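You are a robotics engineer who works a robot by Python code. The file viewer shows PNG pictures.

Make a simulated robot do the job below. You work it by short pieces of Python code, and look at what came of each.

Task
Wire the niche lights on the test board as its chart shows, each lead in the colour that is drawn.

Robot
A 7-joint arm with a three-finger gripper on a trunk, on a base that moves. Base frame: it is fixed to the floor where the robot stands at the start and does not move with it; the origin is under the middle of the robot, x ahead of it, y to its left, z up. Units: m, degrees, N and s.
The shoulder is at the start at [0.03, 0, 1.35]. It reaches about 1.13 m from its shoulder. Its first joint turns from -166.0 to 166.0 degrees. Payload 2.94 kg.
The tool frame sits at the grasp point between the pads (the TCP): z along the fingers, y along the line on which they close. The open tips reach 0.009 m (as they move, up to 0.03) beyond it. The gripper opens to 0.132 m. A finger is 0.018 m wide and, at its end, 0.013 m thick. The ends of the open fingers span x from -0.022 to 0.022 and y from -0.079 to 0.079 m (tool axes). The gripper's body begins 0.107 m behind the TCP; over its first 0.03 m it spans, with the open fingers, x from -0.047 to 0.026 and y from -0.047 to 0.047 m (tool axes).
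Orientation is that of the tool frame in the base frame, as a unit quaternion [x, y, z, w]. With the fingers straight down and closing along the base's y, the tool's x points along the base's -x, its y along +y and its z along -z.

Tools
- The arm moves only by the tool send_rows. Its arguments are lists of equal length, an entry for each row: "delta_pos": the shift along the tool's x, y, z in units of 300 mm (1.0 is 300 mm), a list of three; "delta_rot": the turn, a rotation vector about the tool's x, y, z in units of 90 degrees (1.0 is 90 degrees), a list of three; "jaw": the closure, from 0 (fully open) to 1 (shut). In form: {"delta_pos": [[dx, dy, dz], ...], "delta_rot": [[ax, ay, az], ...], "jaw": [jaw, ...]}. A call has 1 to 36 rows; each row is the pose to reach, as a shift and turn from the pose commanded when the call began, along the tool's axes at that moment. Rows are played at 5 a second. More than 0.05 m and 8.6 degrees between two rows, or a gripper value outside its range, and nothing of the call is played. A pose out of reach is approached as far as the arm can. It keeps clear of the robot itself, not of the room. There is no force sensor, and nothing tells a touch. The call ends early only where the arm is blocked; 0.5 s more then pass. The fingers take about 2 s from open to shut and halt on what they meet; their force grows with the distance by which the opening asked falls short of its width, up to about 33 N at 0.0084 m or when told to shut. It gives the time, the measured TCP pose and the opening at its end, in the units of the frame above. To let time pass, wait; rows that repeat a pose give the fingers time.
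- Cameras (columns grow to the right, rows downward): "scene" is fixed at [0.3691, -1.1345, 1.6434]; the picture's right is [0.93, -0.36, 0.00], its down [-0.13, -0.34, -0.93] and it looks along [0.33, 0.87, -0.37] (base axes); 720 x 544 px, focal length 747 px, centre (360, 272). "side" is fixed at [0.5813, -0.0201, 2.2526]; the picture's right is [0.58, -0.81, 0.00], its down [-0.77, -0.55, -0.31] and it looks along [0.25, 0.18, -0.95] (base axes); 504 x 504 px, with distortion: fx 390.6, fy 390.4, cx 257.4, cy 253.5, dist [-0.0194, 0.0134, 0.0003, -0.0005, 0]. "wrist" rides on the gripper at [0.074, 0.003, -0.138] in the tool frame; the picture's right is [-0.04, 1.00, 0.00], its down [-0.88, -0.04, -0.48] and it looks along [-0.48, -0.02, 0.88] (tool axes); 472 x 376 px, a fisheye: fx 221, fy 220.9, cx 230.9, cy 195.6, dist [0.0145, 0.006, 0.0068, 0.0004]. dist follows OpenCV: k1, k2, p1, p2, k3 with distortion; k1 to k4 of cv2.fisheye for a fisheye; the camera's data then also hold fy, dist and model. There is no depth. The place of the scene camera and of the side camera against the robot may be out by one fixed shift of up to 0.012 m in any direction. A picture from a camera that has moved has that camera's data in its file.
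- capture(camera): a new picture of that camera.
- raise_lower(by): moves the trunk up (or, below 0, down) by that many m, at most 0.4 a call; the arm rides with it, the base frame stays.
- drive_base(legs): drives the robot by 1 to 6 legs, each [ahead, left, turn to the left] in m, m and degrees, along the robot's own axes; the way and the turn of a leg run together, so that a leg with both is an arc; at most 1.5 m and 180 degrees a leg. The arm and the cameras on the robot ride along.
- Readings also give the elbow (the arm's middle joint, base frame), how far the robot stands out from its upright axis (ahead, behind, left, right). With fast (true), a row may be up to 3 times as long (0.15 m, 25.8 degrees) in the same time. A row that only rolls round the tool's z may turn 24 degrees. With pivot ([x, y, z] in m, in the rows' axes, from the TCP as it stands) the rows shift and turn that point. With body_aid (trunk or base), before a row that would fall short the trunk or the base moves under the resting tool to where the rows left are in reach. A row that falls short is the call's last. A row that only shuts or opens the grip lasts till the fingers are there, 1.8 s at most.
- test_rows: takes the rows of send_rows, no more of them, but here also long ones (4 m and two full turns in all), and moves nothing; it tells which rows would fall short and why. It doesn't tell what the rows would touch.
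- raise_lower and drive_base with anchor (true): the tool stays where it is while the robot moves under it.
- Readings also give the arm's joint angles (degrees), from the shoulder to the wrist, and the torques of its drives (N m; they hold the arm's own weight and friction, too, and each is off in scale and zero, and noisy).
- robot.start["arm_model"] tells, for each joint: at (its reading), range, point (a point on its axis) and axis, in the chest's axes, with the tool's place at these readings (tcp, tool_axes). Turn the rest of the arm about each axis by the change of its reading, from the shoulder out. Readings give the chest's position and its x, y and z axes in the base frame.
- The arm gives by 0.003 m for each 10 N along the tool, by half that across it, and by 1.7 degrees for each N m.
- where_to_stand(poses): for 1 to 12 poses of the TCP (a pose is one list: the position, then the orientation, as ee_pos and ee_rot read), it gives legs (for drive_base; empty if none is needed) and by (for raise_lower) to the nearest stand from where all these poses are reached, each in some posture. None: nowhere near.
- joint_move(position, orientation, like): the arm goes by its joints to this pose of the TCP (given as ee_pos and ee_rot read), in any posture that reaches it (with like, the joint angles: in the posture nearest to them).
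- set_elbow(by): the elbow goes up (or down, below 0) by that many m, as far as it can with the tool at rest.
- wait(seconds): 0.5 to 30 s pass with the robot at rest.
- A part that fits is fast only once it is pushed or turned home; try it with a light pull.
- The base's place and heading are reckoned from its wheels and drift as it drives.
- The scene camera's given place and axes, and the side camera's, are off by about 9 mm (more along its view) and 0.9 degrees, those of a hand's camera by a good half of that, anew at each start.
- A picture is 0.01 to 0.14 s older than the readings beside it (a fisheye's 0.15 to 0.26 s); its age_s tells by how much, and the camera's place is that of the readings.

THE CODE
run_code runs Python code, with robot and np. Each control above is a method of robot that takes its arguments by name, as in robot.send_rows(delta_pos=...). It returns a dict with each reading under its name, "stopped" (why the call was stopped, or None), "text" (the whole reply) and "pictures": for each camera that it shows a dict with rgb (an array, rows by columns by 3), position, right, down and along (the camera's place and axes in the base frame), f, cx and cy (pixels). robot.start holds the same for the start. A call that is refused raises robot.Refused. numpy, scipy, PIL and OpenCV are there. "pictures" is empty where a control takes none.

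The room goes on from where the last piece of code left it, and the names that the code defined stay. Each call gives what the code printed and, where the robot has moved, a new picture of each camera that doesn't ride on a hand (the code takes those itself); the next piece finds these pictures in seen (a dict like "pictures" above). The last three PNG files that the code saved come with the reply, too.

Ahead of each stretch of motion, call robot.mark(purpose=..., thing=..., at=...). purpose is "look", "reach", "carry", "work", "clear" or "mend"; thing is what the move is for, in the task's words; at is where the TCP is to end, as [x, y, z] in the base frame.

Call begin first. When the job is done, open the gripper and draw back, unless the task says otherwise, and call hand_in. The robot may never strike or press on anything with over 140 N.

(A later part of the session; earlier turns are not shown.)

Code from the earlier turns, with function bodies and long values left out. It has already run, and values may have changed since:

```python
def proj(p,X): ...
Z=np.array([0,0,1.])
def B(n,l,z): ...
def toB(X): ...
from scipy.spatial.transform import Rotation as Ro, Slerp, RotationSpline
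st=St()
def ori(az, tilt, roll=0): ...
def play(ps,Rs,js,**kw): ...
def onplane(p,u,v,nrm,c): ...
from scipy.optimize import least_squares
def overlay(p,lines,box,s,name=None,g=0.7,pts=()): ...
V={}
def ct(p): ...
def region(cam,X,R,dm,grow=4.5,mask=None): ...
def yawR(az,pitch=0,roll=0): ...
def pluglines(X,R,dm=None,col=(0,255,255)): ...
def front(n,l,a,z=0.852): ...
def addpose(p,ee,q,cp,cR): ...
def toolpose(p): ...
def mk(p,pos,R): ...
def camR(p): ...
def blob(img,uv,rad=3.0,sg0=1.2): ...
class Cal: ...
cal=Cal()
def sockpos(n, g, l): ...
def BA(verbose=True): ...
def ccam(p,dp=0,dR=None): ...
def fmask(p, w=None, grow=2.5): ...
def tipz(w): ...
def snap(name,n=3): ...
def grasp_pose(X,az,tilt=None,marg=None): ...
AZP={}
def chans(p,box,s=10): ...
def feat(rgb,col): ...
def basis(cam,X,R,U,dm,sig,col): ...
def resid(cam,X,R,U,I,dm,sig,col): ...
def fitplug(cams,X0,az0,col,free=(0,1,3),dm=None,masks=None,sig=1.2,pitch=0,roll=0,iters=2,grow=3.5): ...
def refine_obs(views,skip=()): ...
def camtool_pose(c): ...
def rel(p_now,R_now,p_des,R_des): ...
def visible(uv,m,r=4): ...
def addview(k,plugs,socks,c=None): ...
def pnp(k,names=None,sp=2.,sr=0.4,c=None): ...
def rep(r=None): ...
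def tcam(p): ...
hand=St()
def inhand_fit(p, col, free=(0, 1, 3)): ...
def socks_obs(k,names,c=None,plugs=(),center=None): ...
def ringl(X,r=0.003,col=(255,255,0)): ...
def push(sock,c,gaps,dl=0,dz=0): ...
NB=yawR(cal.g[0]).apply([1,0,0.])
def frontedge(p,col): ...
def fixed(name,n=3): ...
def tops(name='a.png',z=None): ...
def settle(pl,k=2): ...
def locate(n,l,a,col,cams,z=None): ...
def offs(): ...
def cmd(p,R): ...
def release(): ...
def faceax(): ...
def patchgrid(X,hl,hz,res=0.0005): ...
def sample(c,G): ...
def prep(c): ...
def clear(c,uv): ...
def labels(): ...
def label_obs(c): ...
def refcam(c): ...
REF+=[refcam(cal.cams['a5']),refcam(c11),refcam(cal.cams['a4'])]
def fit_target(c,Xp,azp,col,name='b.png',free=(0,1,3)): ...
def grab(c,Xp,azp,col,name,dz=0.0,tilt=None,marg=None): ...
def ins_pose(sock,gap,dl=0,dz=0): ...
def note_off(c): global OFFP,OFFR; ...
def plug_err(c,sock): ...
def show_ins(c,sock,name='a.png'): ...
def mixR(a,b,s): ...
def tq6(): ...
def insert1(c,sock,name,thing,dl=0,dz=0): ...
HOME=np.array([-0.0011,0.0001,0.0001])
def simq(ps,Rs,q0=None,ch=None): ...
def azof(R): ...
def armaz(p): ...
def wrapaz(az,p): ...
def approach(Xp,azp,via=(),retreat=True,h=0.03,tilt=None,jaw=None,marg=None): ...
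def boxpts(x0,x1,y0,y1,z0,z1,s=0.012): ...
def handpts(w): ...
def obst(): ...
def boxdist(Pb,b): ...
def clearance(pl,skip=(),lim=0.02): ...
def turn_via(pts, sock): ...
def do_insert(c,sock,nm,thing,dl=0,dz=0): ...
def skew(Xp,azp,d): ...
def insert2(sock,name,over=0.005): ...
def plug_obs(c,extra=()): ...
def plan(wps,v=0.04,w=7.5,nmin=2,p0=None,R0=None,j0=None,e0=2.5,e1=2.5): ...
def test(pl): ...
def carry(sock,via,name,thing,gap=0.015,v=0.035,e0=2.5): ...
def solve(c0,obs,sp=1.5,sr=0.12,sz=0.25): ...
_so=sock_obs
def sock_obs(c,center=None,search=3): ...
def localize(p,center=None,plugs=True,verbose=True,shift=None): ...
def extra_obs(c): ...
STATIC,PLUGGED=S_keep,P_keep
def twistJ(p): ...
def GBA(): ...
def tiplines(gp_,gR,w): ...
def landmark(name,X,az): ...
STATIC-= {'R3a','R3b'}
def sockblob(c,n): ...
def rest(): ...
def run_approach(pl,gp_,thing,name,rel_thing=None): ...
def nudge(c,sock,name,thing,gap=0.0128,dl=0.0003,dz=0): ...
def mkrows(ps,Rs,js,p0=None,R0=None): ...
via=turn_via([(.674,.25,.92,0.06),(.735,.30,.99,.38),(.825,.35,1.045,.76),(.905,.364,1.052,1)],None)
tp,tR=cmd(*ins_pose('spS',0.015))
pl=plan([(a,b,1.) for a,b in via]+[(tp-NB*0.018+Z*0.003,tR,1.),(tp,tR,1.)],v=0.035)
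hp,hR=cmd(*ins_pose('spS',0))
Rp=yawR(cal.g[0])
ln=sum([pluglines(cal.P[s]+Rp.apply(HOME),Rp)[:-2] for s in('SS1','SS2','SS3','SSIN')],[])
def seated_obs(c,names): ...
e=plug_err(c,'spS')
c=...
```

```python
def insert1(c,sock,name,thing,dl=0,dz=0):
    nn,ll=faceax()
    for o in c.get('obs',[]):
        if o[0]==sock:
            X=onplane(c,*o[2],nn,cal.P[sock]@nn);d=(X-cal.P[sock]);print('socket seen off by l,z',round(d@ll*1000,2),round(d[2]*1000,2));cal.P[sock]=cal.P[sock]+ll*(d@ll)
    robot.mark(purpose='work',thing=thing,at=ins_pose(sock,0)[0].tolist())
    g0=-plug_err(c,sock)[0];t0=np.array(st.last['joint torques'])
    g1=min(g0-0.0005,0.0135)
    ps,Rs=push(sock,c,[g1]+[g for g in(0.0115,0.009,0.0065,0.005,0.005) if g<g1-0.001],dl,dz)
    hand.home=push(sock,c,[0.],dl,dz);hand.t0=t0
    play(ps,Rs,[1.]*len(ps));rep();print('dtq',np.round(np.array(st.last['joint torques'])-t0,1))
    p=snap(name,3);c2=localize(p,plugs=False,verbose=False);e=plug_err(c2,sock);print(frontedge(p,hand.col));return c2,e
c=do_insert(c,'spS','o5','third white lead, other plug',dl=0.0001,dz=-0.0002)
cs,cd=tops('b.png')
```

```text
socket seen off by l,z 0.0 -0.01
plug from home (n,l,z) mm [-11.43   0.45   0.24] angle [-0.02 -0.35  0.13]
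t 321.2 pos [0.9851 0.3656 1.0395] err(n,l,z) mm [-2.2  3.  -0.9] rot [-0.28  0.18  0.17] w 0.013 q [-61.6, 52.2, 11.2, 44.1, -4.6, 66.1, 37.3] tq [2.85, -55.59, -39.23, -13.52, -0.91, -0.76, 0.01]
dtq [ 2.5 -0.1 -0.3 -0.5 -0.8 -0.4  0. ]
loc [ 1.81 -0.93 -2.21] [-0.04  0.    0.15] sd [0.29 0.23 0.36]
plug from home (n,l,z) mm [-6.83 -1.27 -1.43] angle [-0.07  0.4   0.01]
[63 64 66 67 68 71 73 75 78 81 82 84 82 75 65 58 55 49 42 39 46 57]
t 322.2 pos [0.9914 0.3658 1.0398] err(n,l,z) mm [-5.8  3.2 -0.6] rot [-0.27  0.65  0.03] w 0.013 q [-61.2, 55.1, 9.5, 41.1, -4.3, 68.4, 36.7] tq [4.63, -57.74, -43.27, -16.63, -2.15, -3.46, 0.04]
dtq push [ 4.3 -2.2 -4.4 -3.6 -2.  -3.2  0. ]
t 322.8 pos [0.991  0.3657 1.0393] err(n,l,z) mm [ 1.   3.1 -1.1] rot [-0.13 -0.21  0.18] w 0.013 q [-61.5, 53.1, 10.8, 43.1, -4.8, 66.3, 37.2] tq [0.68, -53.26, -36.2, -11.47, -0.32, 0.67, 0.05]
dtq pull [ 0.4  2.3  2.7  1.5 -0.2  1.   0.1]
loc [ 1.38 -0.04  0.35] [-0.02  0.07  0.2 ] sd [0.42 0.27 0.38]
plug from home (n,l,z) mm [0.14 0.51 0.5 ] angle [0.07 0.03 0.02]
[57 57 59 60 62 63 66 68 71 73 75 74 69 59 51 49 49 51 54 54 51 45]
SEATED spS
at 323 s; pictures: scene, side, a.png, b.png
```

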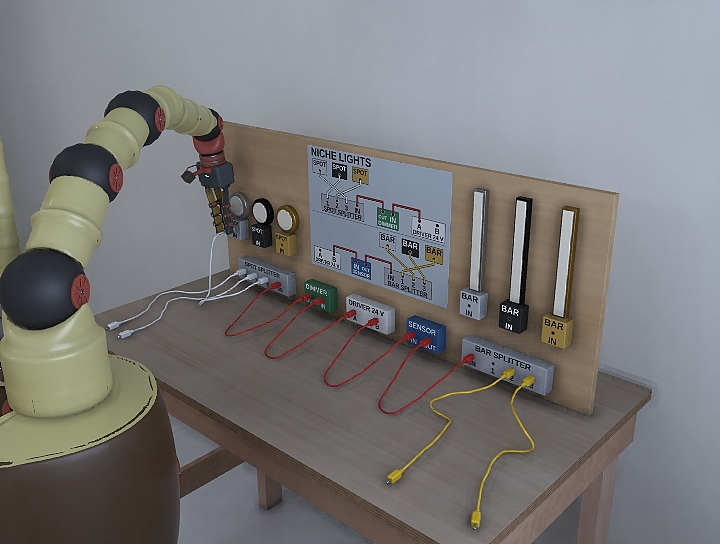

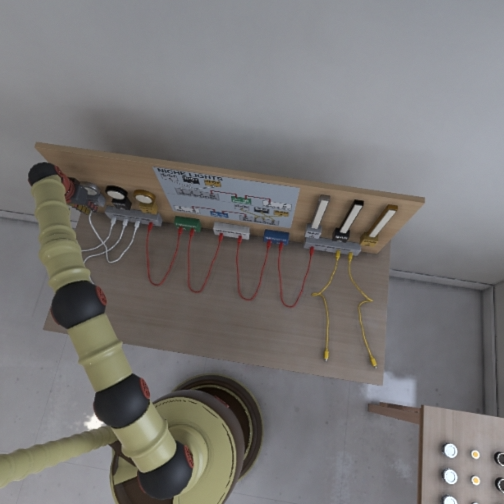

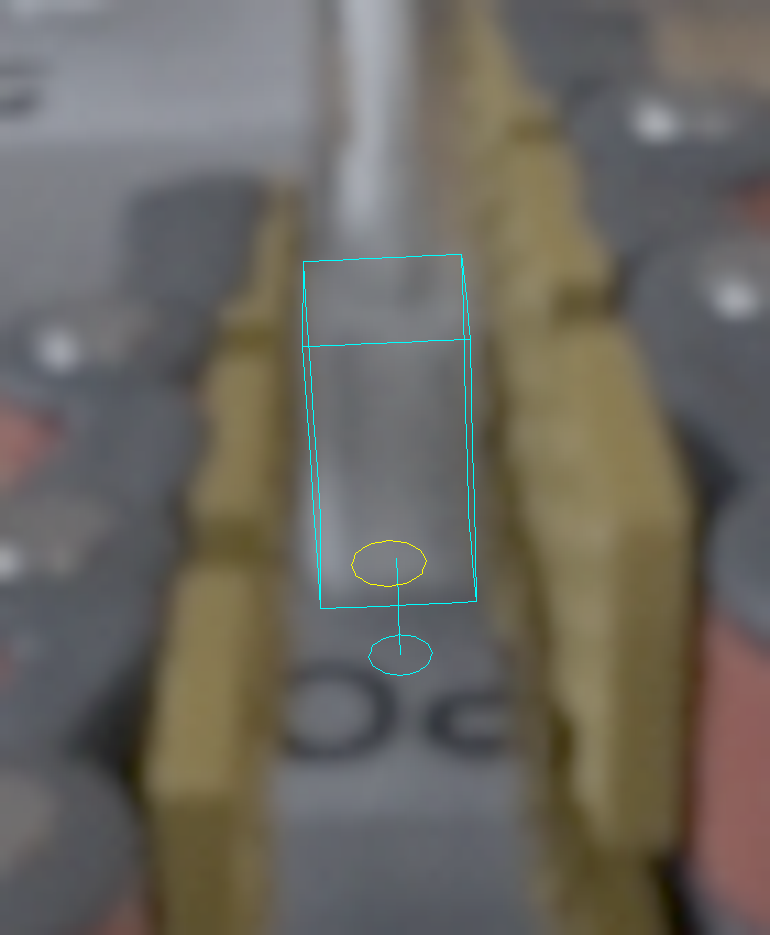

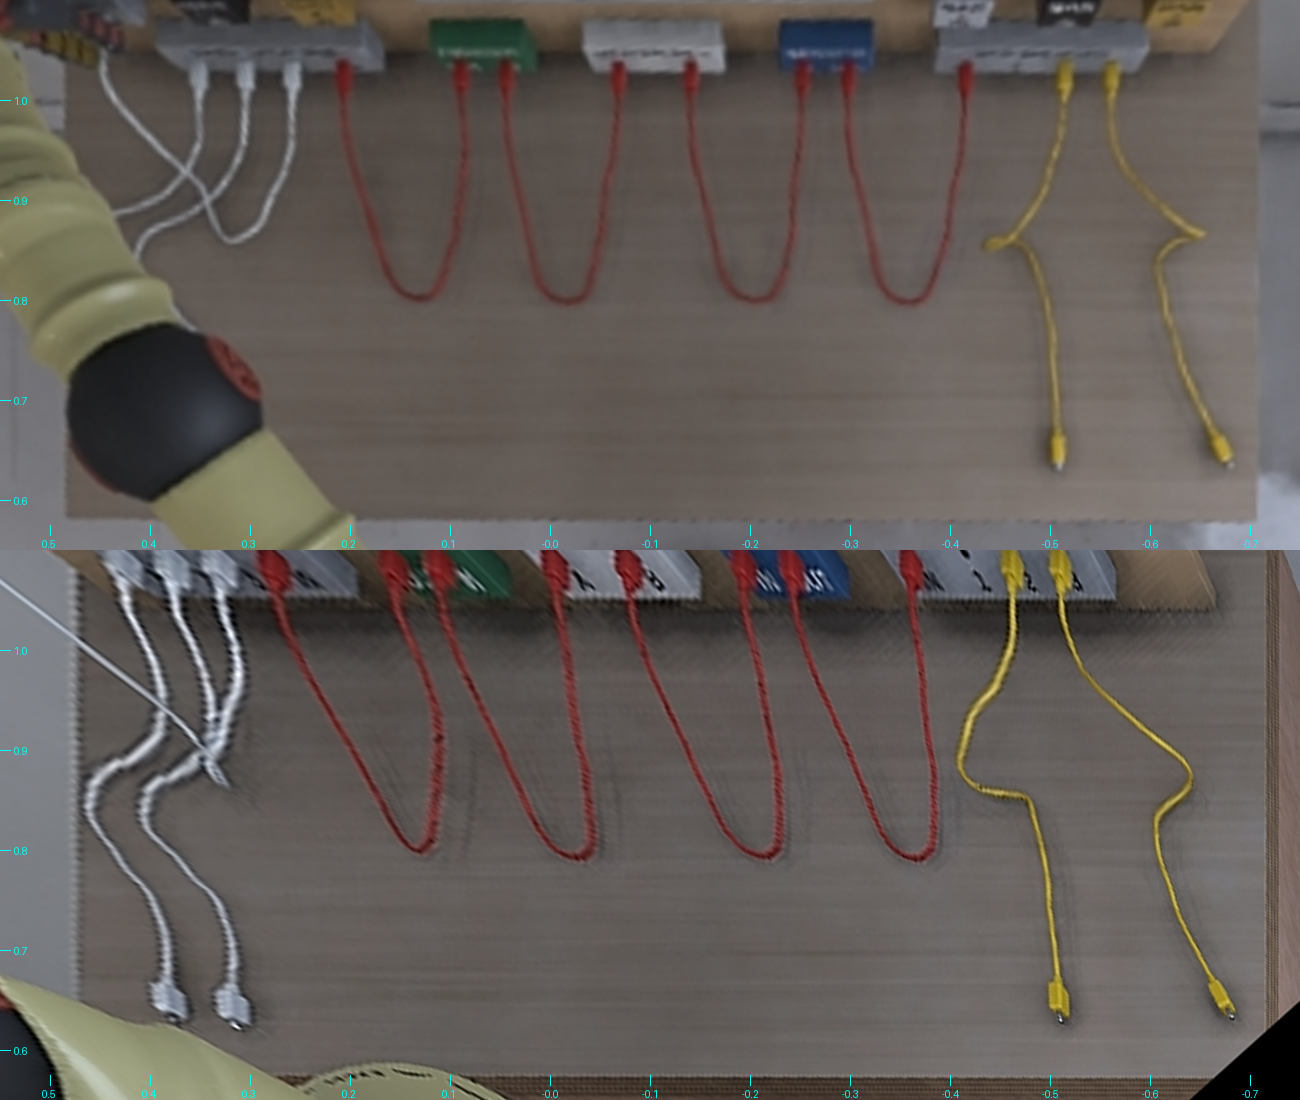

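```python
azp=AZP['W2f'];Xp=cal.P['W2f']+yawR(azp).apply([0.012,0,0]);STATIC.discard('W2f')
OFFP=B(-.002,0.0005,0.0012);OFFR=Ro.from_rotvec(B(.15,0,0),degrees=True)
pl,gp_,ok=approach(Xp,azp-2,via=[B(.91,.372,1.085),B(.78,.385,1.02)],marg=.0028)
r=clearance(pl,skip=('table','plug spS'))
if ok and min(v[0] for v in r.values())>0.004:
    c=run_approach(pl,gp_,'second white lead, other plug','p1',rel_thing='third white lead')
    Xp,azp=fit_target(c,Xp,azp,'W')
```

```text
27 every row is in reach
q end [[ -75.8   30.    32.7   75.5    7.9   47.8 -141.6    0. ]
 [ -75.9   32.3   33.7   74.7    8.1   45.3 -141.9    0. ]]
clearance {'spS': (0.0055, 0), 'spSlamp': (0.0141, 0)}
t 330.1 pos [0.6669 0.3845 0.9097] err(n,l,z) mm [-1.7  1.  -2. ] rot [-0.04 -0.14  0.09] w 0.0274 q [-76.3, 29.8, 32.3, 75.7, 7.4, 47.7, -140.8] tq [0.26, -43.51, -33.86, -9.13, 0.21, 0.41, 0.03]
loc [0. 0. 0.] [0. 0. 0.] sd [1.95 1.95 1.05]

off (array([ 2.3697, -1.3941,  1.9676]), array([ 0.0416,  0.1927, -0.0751]))
target moved [-3.7  1.4  0. ] -0.9 fit 8.24 [0. 0.]
at 330 s; pictures: scene, side, a.png, b.png
```

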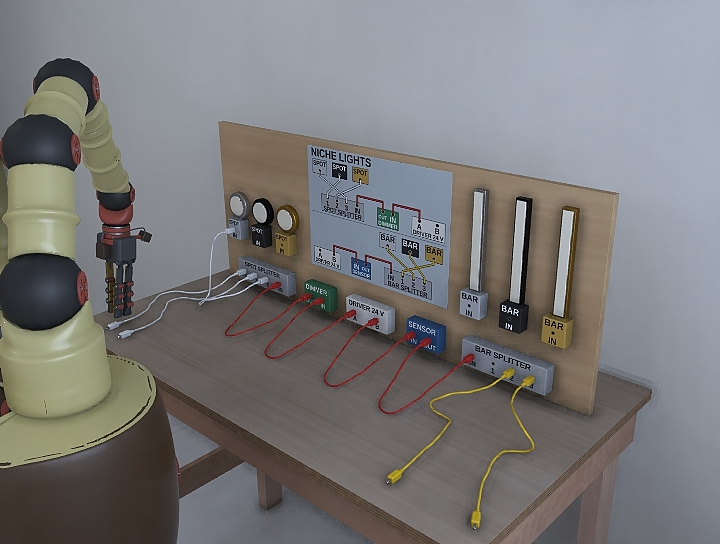

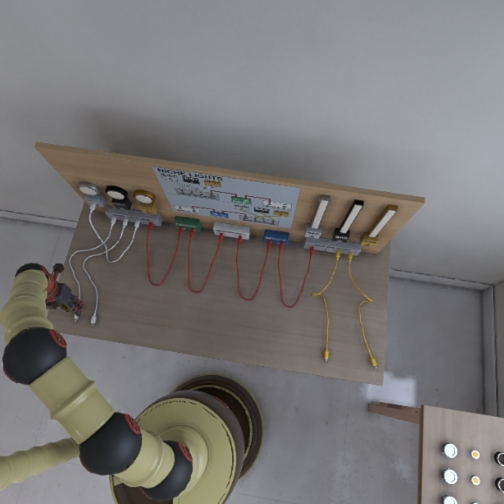

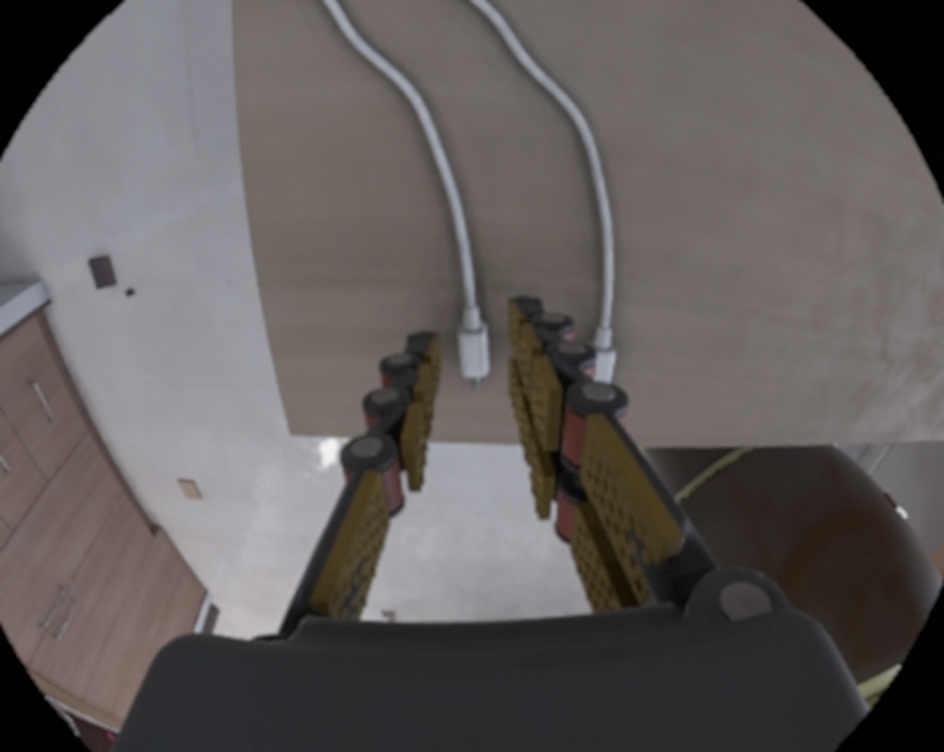

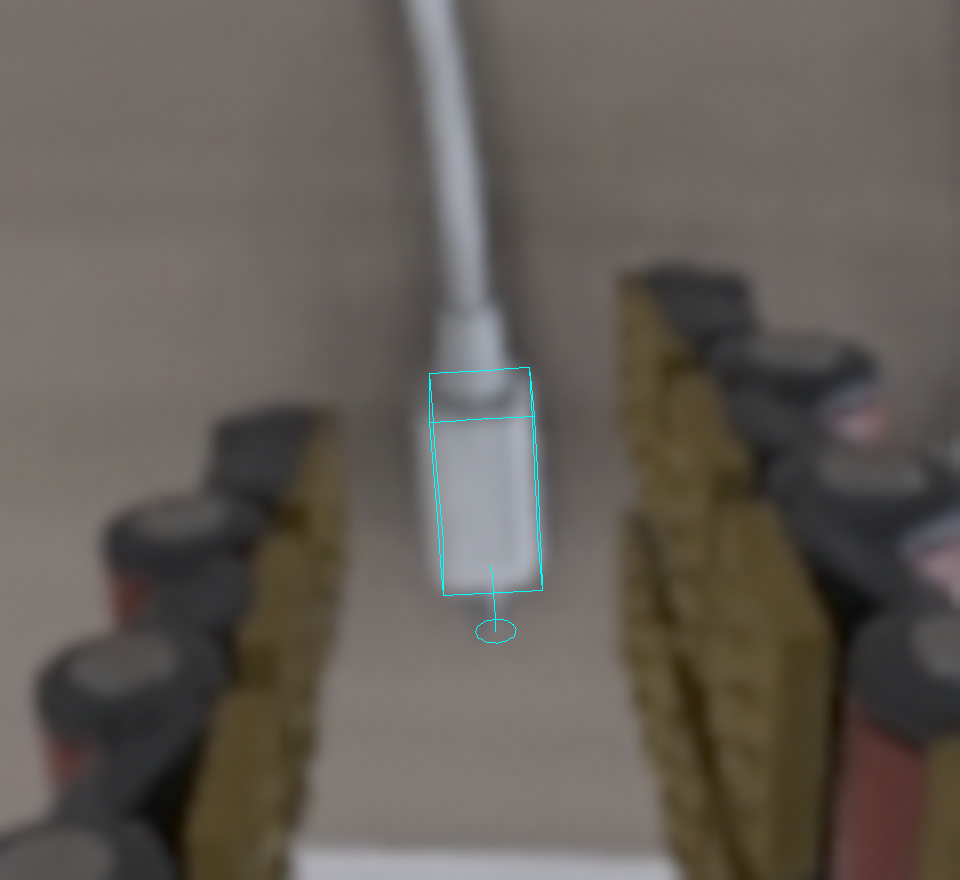

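```python
STATIC.discard('W1f')
c=grab(c,*skew(Xp,azp,0),'W','p2',dz=-0.0005,marg=0.0028)
```

```text
t 332.3 pos [0.6653 0.3846 0.8802] err(n,l,z) mm [ 0.2  1.5 -2.1] rot [-0.42 -0.23  0.16] w 0.0132 q [-76.5, 32.3, 33.1, 74.6, 7.3, 45.9, -141.7] tq [-0.14, -42.31, -31.11, -8.0, 0.56, 0.42, -0.04]
loc [0. 0. 0.] [0. 0. 0.] sd [1.95 1.95 1.05]

at grasp [ 1.88 -0.05  0.57]
in hand [-26.2853  -0.4765  31.2878] yaw [ 179.6178   -7.9728 -179.943 ]
[118 119 120 121 121 122 123 125 128 131 134 138 140 142 146 150 137 106  93  96  95  88]
at 332 s; pictures: scene, side, a.png
```

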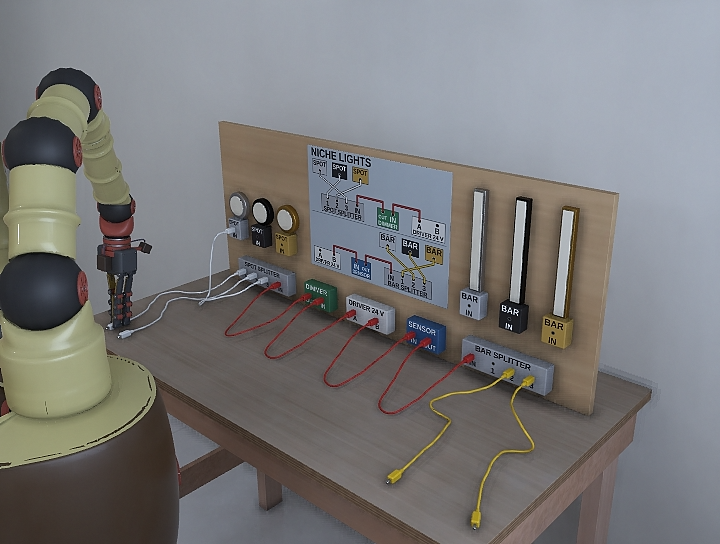

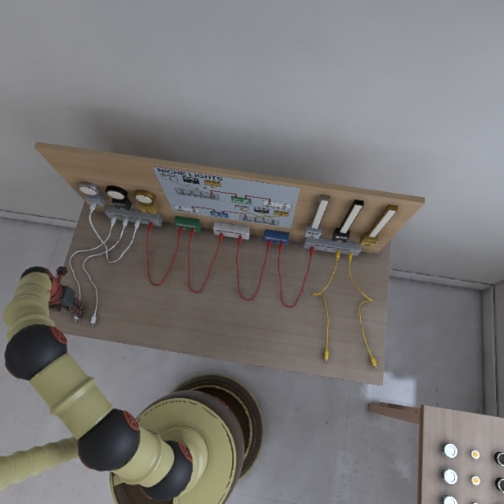

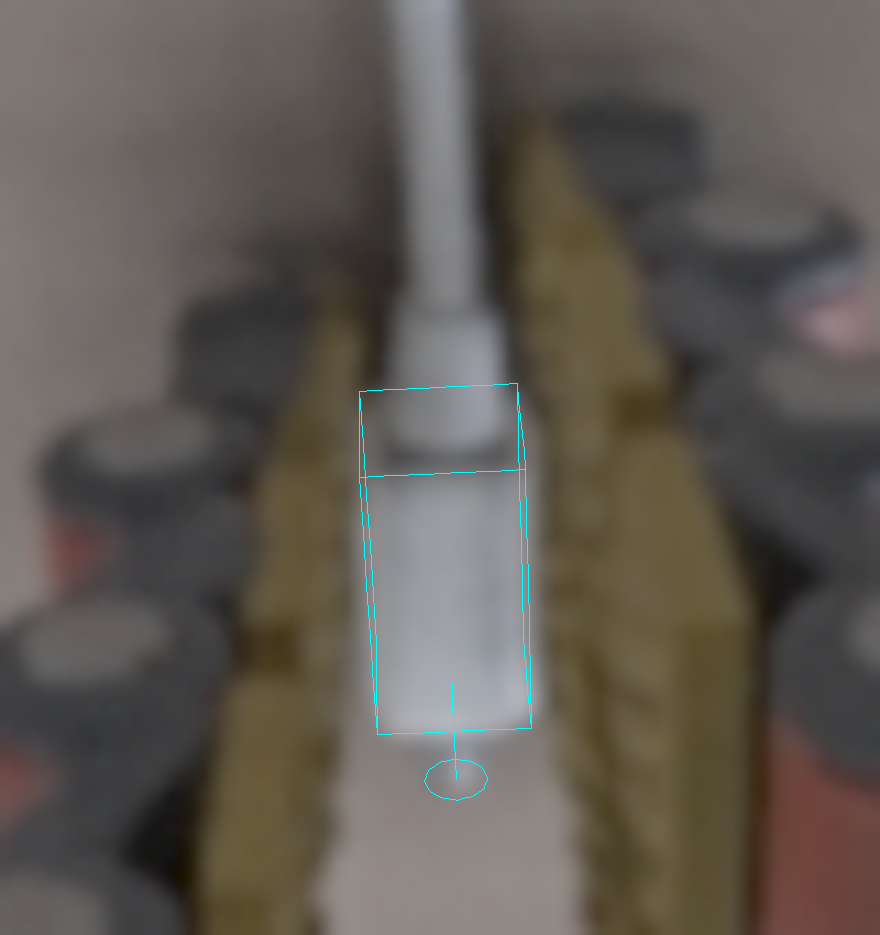

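```python
hand.X[0]=-0.0266;hand.X[2]=0.031
OFFP=B(-.0007,-.002,.0018);OFFR=Ro.from_rotvec(B(.2,.15,-.25),degrees=True)
via=turn_via([(.67,.385,.92,0.06),(.73,.37,1.005,.40),(.82,.315,1.07,.78),(.903,.275,1.062,1)],None)
tp,tR=cmd(*ins_pose('spB',0.015))
pl=plan([(a,b,1.) for a,b in via]+[(tp-NB*0.018+Z*0.003,tR,1.),(tp,tR,1.)],v=0.035)
clearance(pl,skip=('table',))
c=carry('spB',via,'p3','second white lead, other plug')
```

```text
clearance {'spB': (0.0199, 27)}
30 every row is in reach
t 338.4 pos [0.9747 0.2699 1.0406] err(n,l,z) mm [-0.1  1.8  0.2] rot [-0.28 -0.16  0.18] w 0.0129 q [-56.4, 38.8, 18.5, 58.9, -4.8, 56.6, 32.6] tq [0.94, -49.55, -38.29, -13.05, 0.0, -0.16, -0.03]
loc [ 0.41  1.29 -0.49] [-0.02  0.    0.03] sd [0.97 0.42 0.84]
spG(-0.0,-0.1) spG_t(-0.3,0.1) spG_b(0.3,0.1)
off (array([-0.0565, -3.0343,  0.4505]), array([ 0.3687,  0.1304, -0.2168]))
plug from home (n,l,z) mm [-15.66   0.93   1.34] angle [-0.17  0.02 -0.03]
[67 68 69 71 72 73 75 78 81 83 85 88 88 89 88 79 60 39 31 30 28 25]
at 338 s; pictures: scene, side, a.png, b.png
```

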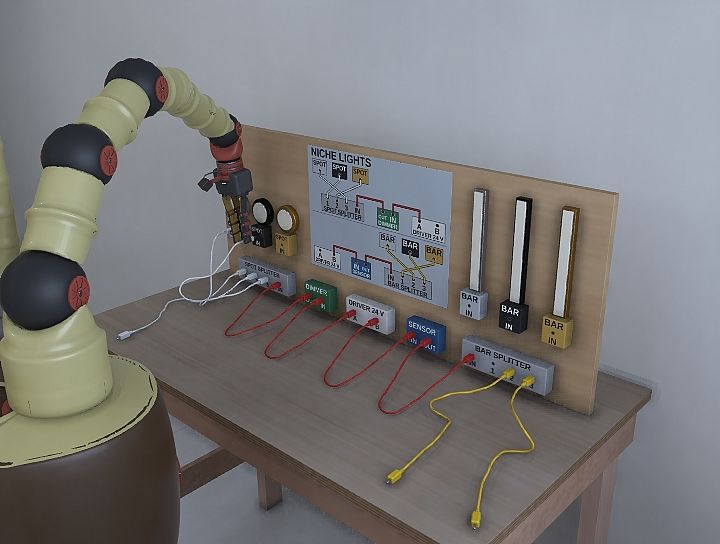

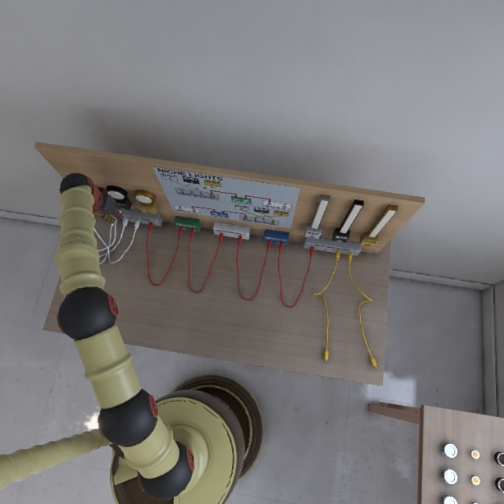

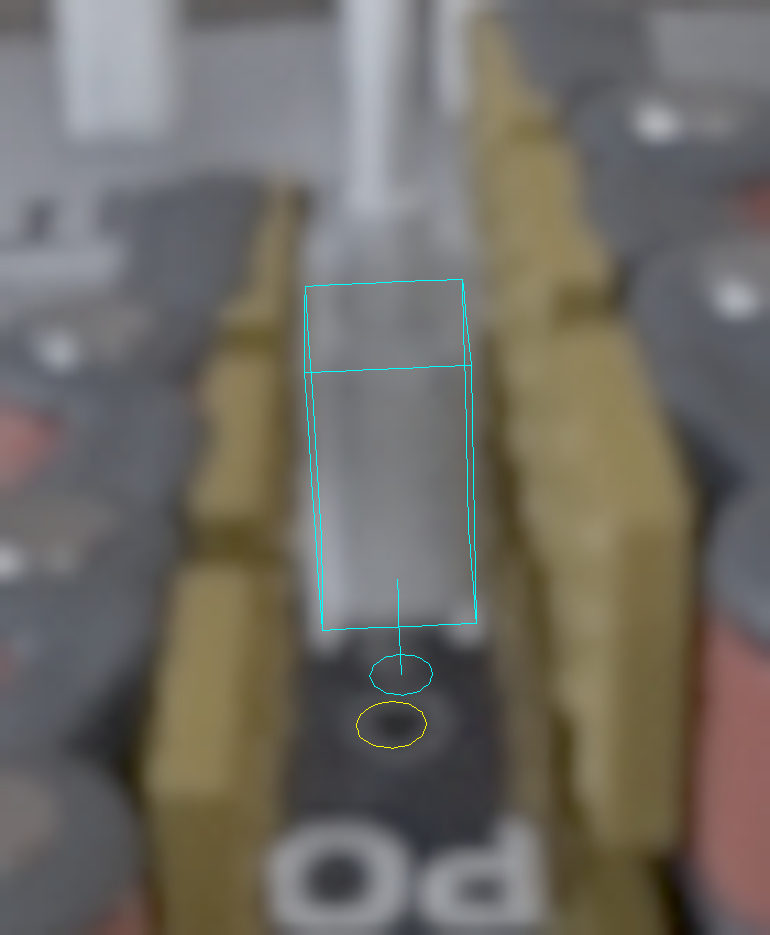

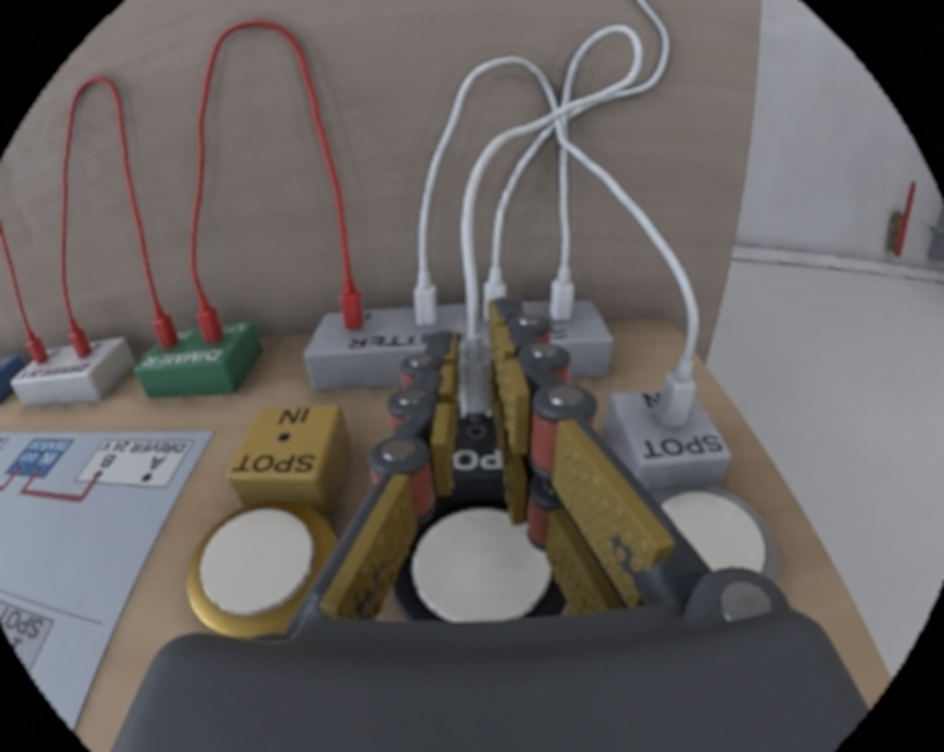

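```python
from scipy.ndimage import map_coordinates
def disc(c,C,r=0.024):
    nn,ll=faceax()
    for it in range(3):
        pts=[]
        for a in np.radians(np.arange(0,360,6)):
            d=ll*np.cos(a)+Z*np.sin(a);rs=r+np.linspace(-.004,.004,41);uv=proj(c,C+rs[:,None]*d)
            u,v=np.round(uv).astype(int).T
            if u.min()<1 or v.min()<1 or u.max()>470 or v.max()>374 or c['mask'][v,u].any(): continue
            I=map_coordinates(c['rgb'][...,2].astype(float),uv[:,::-1].T,order=3);g=-np.gradient(I);k=g.argmax()
            if 3<k<37 and I[:6].mean()-I[-6:].mean()>25:
                w=np.maximum(g[k-3:k+4]-g[k]*0.5,0);pts.append((rs[k-3:k+4]@w/w.sum())*np.array([np.cos(a),np.sin(a)]))
        pts=np.array(pts)
        if len(pts)<20: return None
        s=least_squares(lambda x:(np.linalg.norm(pts-x[:2],axis=1)-x[2])*1000,[0,0,r],loss='soft_l1',f_scale=0.2)
        C=C+ll*s.x[0]+Z*s.x[1];r=s.x[2]
    return C,r,len(pts),float(np.std(s.fun))
def ringfit(c,X,rmax=0.0065):
    nn,ll=faceax();uv0=proj(c,X);u0,v0=np.round(uv0).astype(int)
    U=np.array([(u,v) for v in range(v0-7,v0+8) for u in range(u0-8,u0+9)]);P=np.array([onplane(c,u,v,nn,X@nn)-X for u,v in U]);P=np.stack([P@ll,P[:,2]],1)
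    k=(np.linalg.norm(P,axis=1)<rmax)&(P[:,1]>-0.0035);P=P[k];I=c['gray'][U[k,1],U[k,0]]
    def f(x):
        r=np.linalg.norm(P-x/1000,axis=1);A=np.stack([np.exp(-((r-m)/0.0016)**2) for m in np.arange(0,0.0085,0.0016)]+[P[:,1]*100],1);return A@np.linalg.lstsq(A,I,rcond=None)[0]-I
    best=min((least_squares(f,[a,b]) for a in(-1,0,1) for b in(-1,0,1)),key=lambda s:s.cost);return X+ll*best.x[0]/1000+Z*best.x[1]/1000,np.round(best.x,2),round(float(np.std(best.fun)),2)
for nm in('o3','o4','p3'):
    cc=localize(V[nm],center='spS' if nm[0]=='o' else None,plugs=False,verbose=False) if nm=='p3' else [r for r in REF if r['rgb'] is V[nm]['rgb']][0]
    for s in('spS','spB','spG'):
        r=disc(cc,cal.P[s]+B(0.008,0,0.064))
        if r: print(nm,s,np.round(toB(r[0]-cal.P[s])*1000,2),round(r[1]*1000,2),r[2:],)
    print(nm,'ring spB',ringfit(cc,cal.P['spB'])[1:],'ring spG',ringfit(cc,cal.P['spG'])[1:])
print(seated_obs(c,['SS1','SS3','SSIN','DIMOUT','spS']))
```

```text
o3 spS [ 8.    0.07 65.1 ] 25.55 (25, 0.16127977827147844)
o3 spB [ 8.01  3.17 65.28] 26.2 (45, 0.3288066311843244)
o3 spG [ 8.02  5.82 64.87] 25.54 (60, 0.19520333816972368)
o3 ring spB (array([-0.22,  0.28]), 2.89) ring spG (array([-0.07,  0.05]), 2.04)
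o4 spS [ 8.   -0.16 65.16] 25.55 (25, 0.16681348001673757)
o4 spB [ 8.01  3.21 65.26] 26.25 (47, 0.38309205979798133)
o4 spG [ 8.02  5.86 64.89] 25.52 (60, 0.20872643269562477)
o4 ring spB (array([-0.14,  0.23]), 2.55) ring spG (array([-0.01,  0.04]), 1.56)
loc [ 0.41  1.29 -0.49] [-0.02  0.    0.03] sd [0.97 0.42 0.84]
p3 spS [ 8.   -1.36 65.04] 25.62 (23, 0.1375126899782323)
p3 spB [ 8.    0.88 65.28] 26.12 (25, 0.11240778432177864)
p3 spG [ 8.01  2.93 65.26] 25.84 (45, 0.3157575307910541)
p3 ring spB (array([0.53, 0.05]), 1.39) ring spG (array([-0.04, -0.1 ]), 2.04)
{'SS1': (array([-1.23,  0.36,  0.  ]), 9.26), 'SS3': (array([-1.18,  0.25,  0.  ]), 10.11), 'SSIN': (array([-1.79,  0.87,  0.  ]), 5.59), 'DIMOUT': (array([-1.27,  0.31,  0.  ]), 5.54), 'spS': (array([0.03, 1.59, 0.  ]), 9.19)}
at 338 s; pictures: none, as the robot has not moved
```

```python
DO=[]
for nm in('o3','o4'):
    cc=[r for r in REF if r['rgb'] is V[nm]['rgb']][0]
    for s in('spS','spB','spG'):
        r=disc(cc,cal.P[s]+NB*0.0118+Z*0.063,0.026);DO.append(r[0]-cal.P[s]);print(nm,s,np.round(toB(r[0]-cal.P[s])*1000,2),round(r[1]*1000,2),r[2:])
DOFF=NB*0.0118+Z*np.mean([d[2] for d in DO])
def extra_obs(c):
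    obs=[]
    for s in('spS','spB','spG'):
        if np.linalg.norm(cal.P[s]-c['position'])>0.3: continue
        try: r=disc(c,cal.P[s]+DOFF,0.0265)
        except Exception: r=None
        if r: obs.append((s+'disc',cal.P[s]+DOFF,proj(c,r[0]),0.25 if r[2]>40 else 0.5))
    for s in('spB','barB'):
        if s in PLUGGED or np.linalg.norm(cal.P[s]-c['position'])>0.26: continue
        if visible(proj(c,cal.P[s]),c['mask'],3) or s==CENTER:
            X,x,e=ringfit(c,cal.P[s])
            if np.abs(x).max()<2.5: obs.append((s,cal.P[s],proj(c,X),0.2))
    return obs
CENTER='spB'
c=localize(V['p3'],center='spB',plugs=False);plug_err(c,'spB');show_ins(c,'spB');note_off(c)
print(seated_obs(c,['SS1','SS3','SSIN','DIMOUT','spS']))
```

```text
o3 spS [11.8   0.04 62.78] 26.24 (25, 0.1632836397771383)
o3 spB [11.8   0.61 62.94] 26.87 (46, 0.3537789994216999)
o3 spG [11.8   0.87 62.54] 26.22 (60, 0.19230842766095044)
o4 spS [11.8  -0.18 62.77] 26.24 (25, 0.17996767780666256)
o4 spB [11.8   0.66 62.87] 26.97 (47, 0.4014178536955061)
o4 spG [11.8   0.81 62.5 ] 26.22 (60, 0.2098415687942545)
loc [ 0.94  0.69 -1.  ] [0.05 0.03 0.05] sd [0.26 0.24 0.26]
spG(-0.1,-0.0) spG_t(-0.3,0.0) spG_b(0.2,0.0) spSdisc(0.1,-0.1) spBdisc(0.4,-0.0) spGdisc(0.3,-0.1) spB(-0.0,0.1)
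plug from home (n,l,z) mm [-15.12   0.39   0.83] angle [-0.09  0.01 -0.01]
off (array([-0.5897, -2.4421,  0.9649]), array([ 0.2922,  0.1406, -0.2378]))
{'SS1': (array([-0.89, -0.12,  0.  ]), 9.26), 'SS3': (array([-0.83, -0.03,  0.  ]), 10.25), 'SSIN': (array([-1.5 ,  0.67,  0.  ]), 5.58), 'DIMOUT': (array([-1.02,  0.48,  0.  ]), 5.53), 'spS': (array([0.27, 0.79, 0.  ]), 9.19)}
at 338 s; pictures: a.png
```

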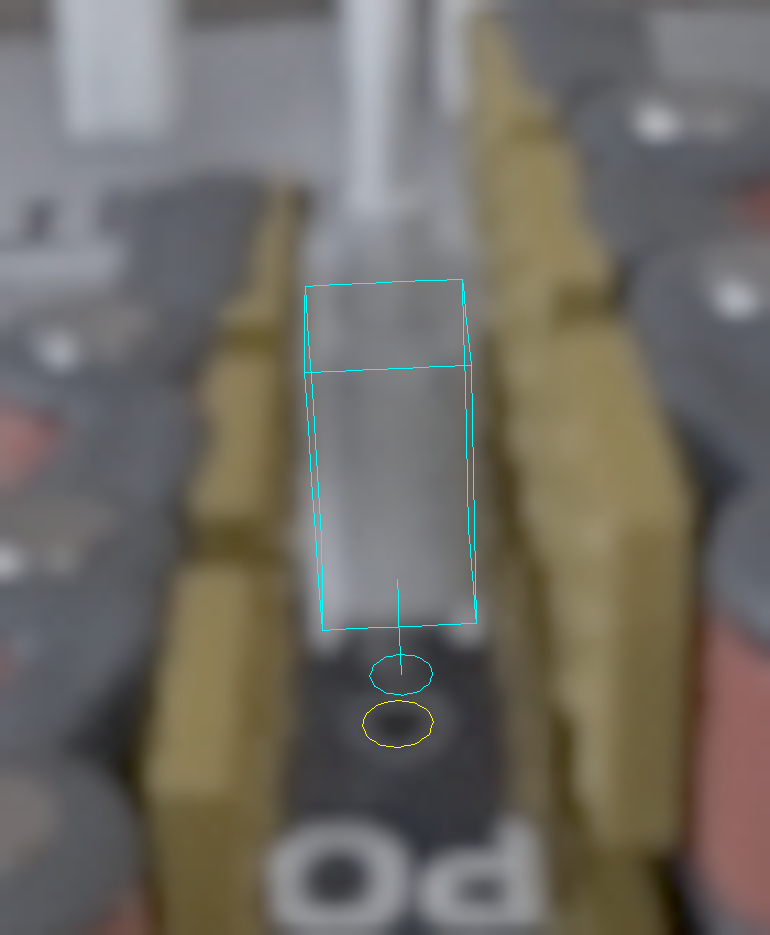

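```python
SKIP=set()
def sock_obs(c,center=None,search=3): return [o for o in _so(c,center,search) if o[0] not in('spB','barB') and o[0] not in SKIP]
_eo=extra_obs
def extra_obs(c): return [o for o in _eo(c) if o[0] not in SKIP]
def do_insert(c,sock,nm,thing,dl=0,dz=0):
    REF.append(c);SKIP.add(sock)
    c,e=insert1(c,sock,nm+'i',thing,dl,dz)
    if e[0]>-0.0082:
        c,e=insert2(sock,nm+'h',over=0.0055)
        if abs(e[0])<0.0011: PLUGGED[sock]=hand.col;print('SEATED',sock)
    else: show_ins(c,sock);print('BLOCKED')
    SKIP.discard(sock);return c
c=do_insert(c,'spB','p4','second white lead, other plug',dl=0.0001,dz=-0.0001);CENTER=None
cs,cd=tops('b.png')
```

```text
socket seen off by l,z -0.02 0.14
plug from home (n,l,z) mm [-15.12   0.41   0.83] angle [-0.09  0.01 -0.01]
t 339.8 pos [0.9818 0.2695 1.0388] err(n,l,z) mm [-3.   1.8 -0.7] rot [-0.25 -0.07  0.43] w 0.0129 q [-55.9, 40.4, 17.8, 57.2, -4.5, 57.5, 31.8] tq [3.23, -49.9, -38.84, -13.36, -0.95, -0.76, 0.05]
dtq [ 2.3 -0.4 -0.6 -0.3 -1.  -0.6  0.1]
loc [1.39 0.42 0.33] [0.06 0.01 0.06] sd [0.29 0.26 0.26]
plug from home (n,l,z) mm [-6.78  0.25 -0.12] angle [0.06 0.09 0.23]
[67 68 69 70 70 72 73 75 76 78 79 80 81 83 83 75 57 34 22 21 21 22]
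t 340.7 pos [0.9897 0.2696 1.039 ] err(n,l,z) mm [-5.7  2.  -0.5] rot [-0.41  0.79  0.51] w 0.0129 q [-55.5, 42.8, 16.5, 54.7, -4.0, 59.7, 31.1] tq [5.89, -52.12, -42.27, -17.29, -2.13, -4.42, 0.02]
dtq push [ 4.9 -2.6 -4.  -4.2 -2.1 -4.3  0. ]
t 341.6 pos [0.9883 0.2694 1.0383] err(n,l,z) mm [ 2.   1.7 -1.2] rot [-0.08 -0.35  0.33] w 0.0129 q [-55.9, 40.7, 17.6, 56.7, -4.7, 57.4, 31.9] tq [0.19, -50.1, -35.2, -10.54, 0.15, 1.58, 0.06]
dtq pull [-0.8 -0.6  3.1  2.5  0.2  1.7  0.1]
loc [ 2.06  0.48 -0.01] [ 0.   -0.01  0.05] sd [0.3  0.27 0.28]
plug from home (n,l,z) mm [0.16 0.3  0.07] angle [ 0.08 -0.26  0.18]
[60 60 62 63 65 66 68 70 71 73 75 76 78 79 76 65 44 22 11 13 16 20]
SEATED spB
at 342 s; pictures: scene, side, a.png, b.png
```

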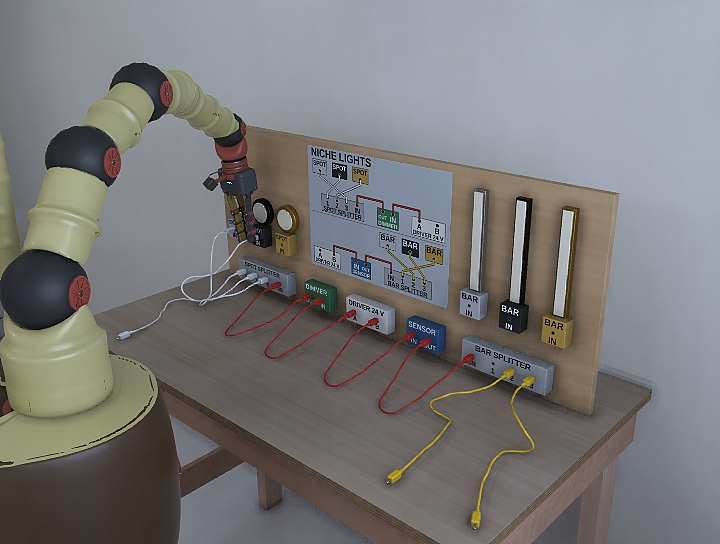

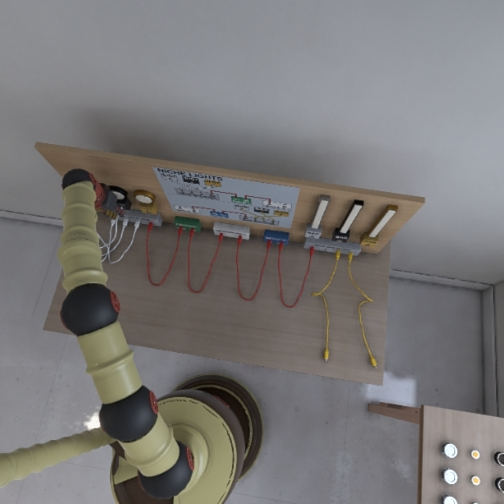

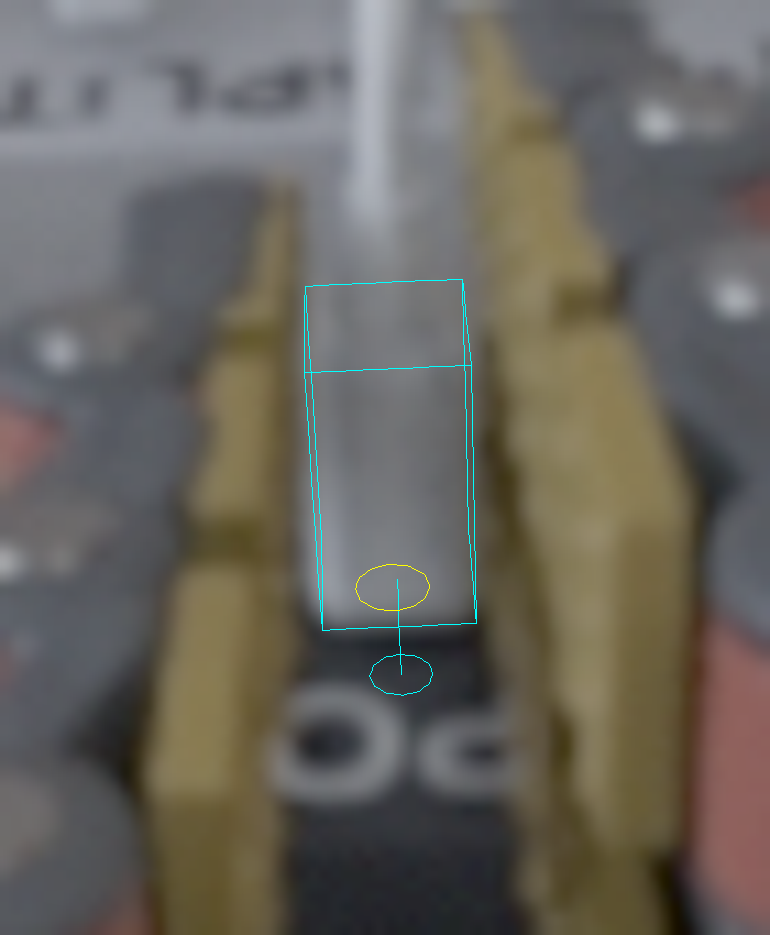

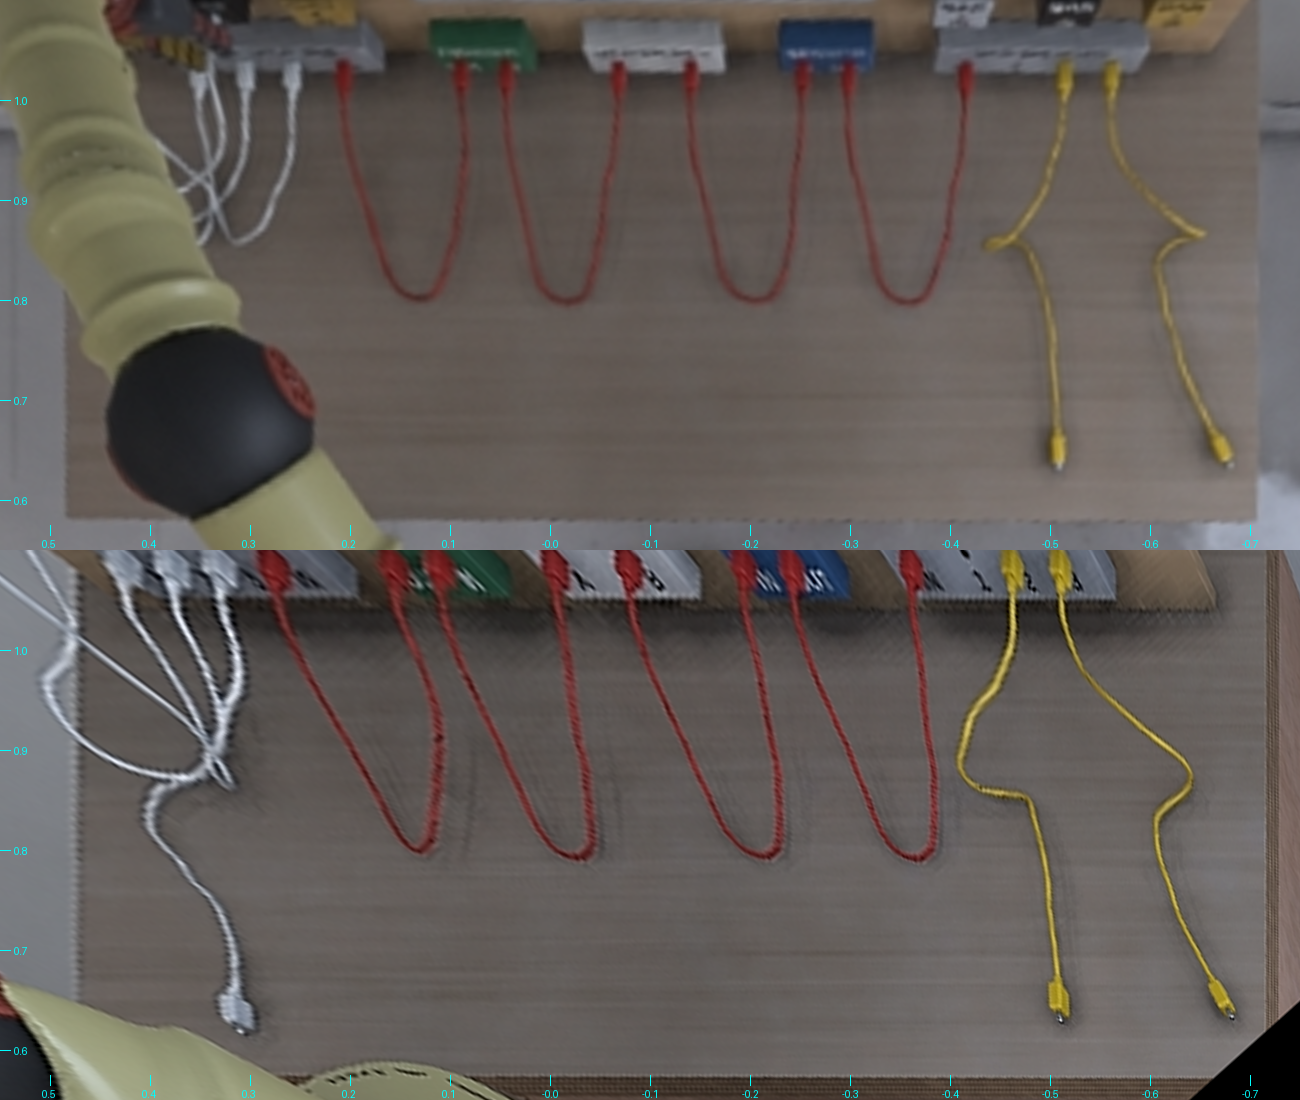

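```python
Xp,azp=locate(.64,.314,190,'W',[cs])
OFFP=B(-.0012,0.0,0.0012);OFFR=Ro.from_rotvec(B(.15,0,0),degrees=True)
pl,gp_,ok=approach(Xp,azp-2,via=[B(.905,.275,1.085),B(.77,.30,1.025)],marg=.0025)
r=clearance(pl,skip=('table','plug spB'))
if ok and min(v[0] for v in r.values())>0.004:
    c=run_approach(pl,gp_,'first white lead, other plug','q1',rel_thing='second white lead')
    Xp,azp=fit_target(c,Xp,azp,'W')
```

```text
plug [0.6392 0.3136 0.8535] 187.0 18.69
27 every row is in reach
q end [[ -72.3   22.2   37.1   84.     8.1   42.9 -145.3    0. ]
 [ -72.5   24.7   38.4   83.1    8.5   40.2 -145.5    0. ]]
clearance {'spB': (0.01, 0), 'spBlamp': (0.0186, 0)}
t 348.8 pos [0.6576 0.3157 0.911 ] err(n,l,z) mm [-0.8  0.8 -0.7] rot [-0.17 -0.01  0.15] w 0.0275 q [-72.6, 22.2, 36.5, 84.2, 7.7, 43.2, -144.7] tq [0.51, -38.68, -31.97, -8.91, 0.19, 0.48, 0.01]
loc [0. 0. 0.] [0. 0. 0.] sd [1.95 1.95 1.05]

off (array([ 1.7895, -1.2541,  0.4617]), array([ 0.1561, -0.0556, -0.1662]))
target moved [-4.6  2.   0. ] -0.9 fit 8.7 [0. 0.]
at 349 s; pictures: scene, side, a.png, b.png
```

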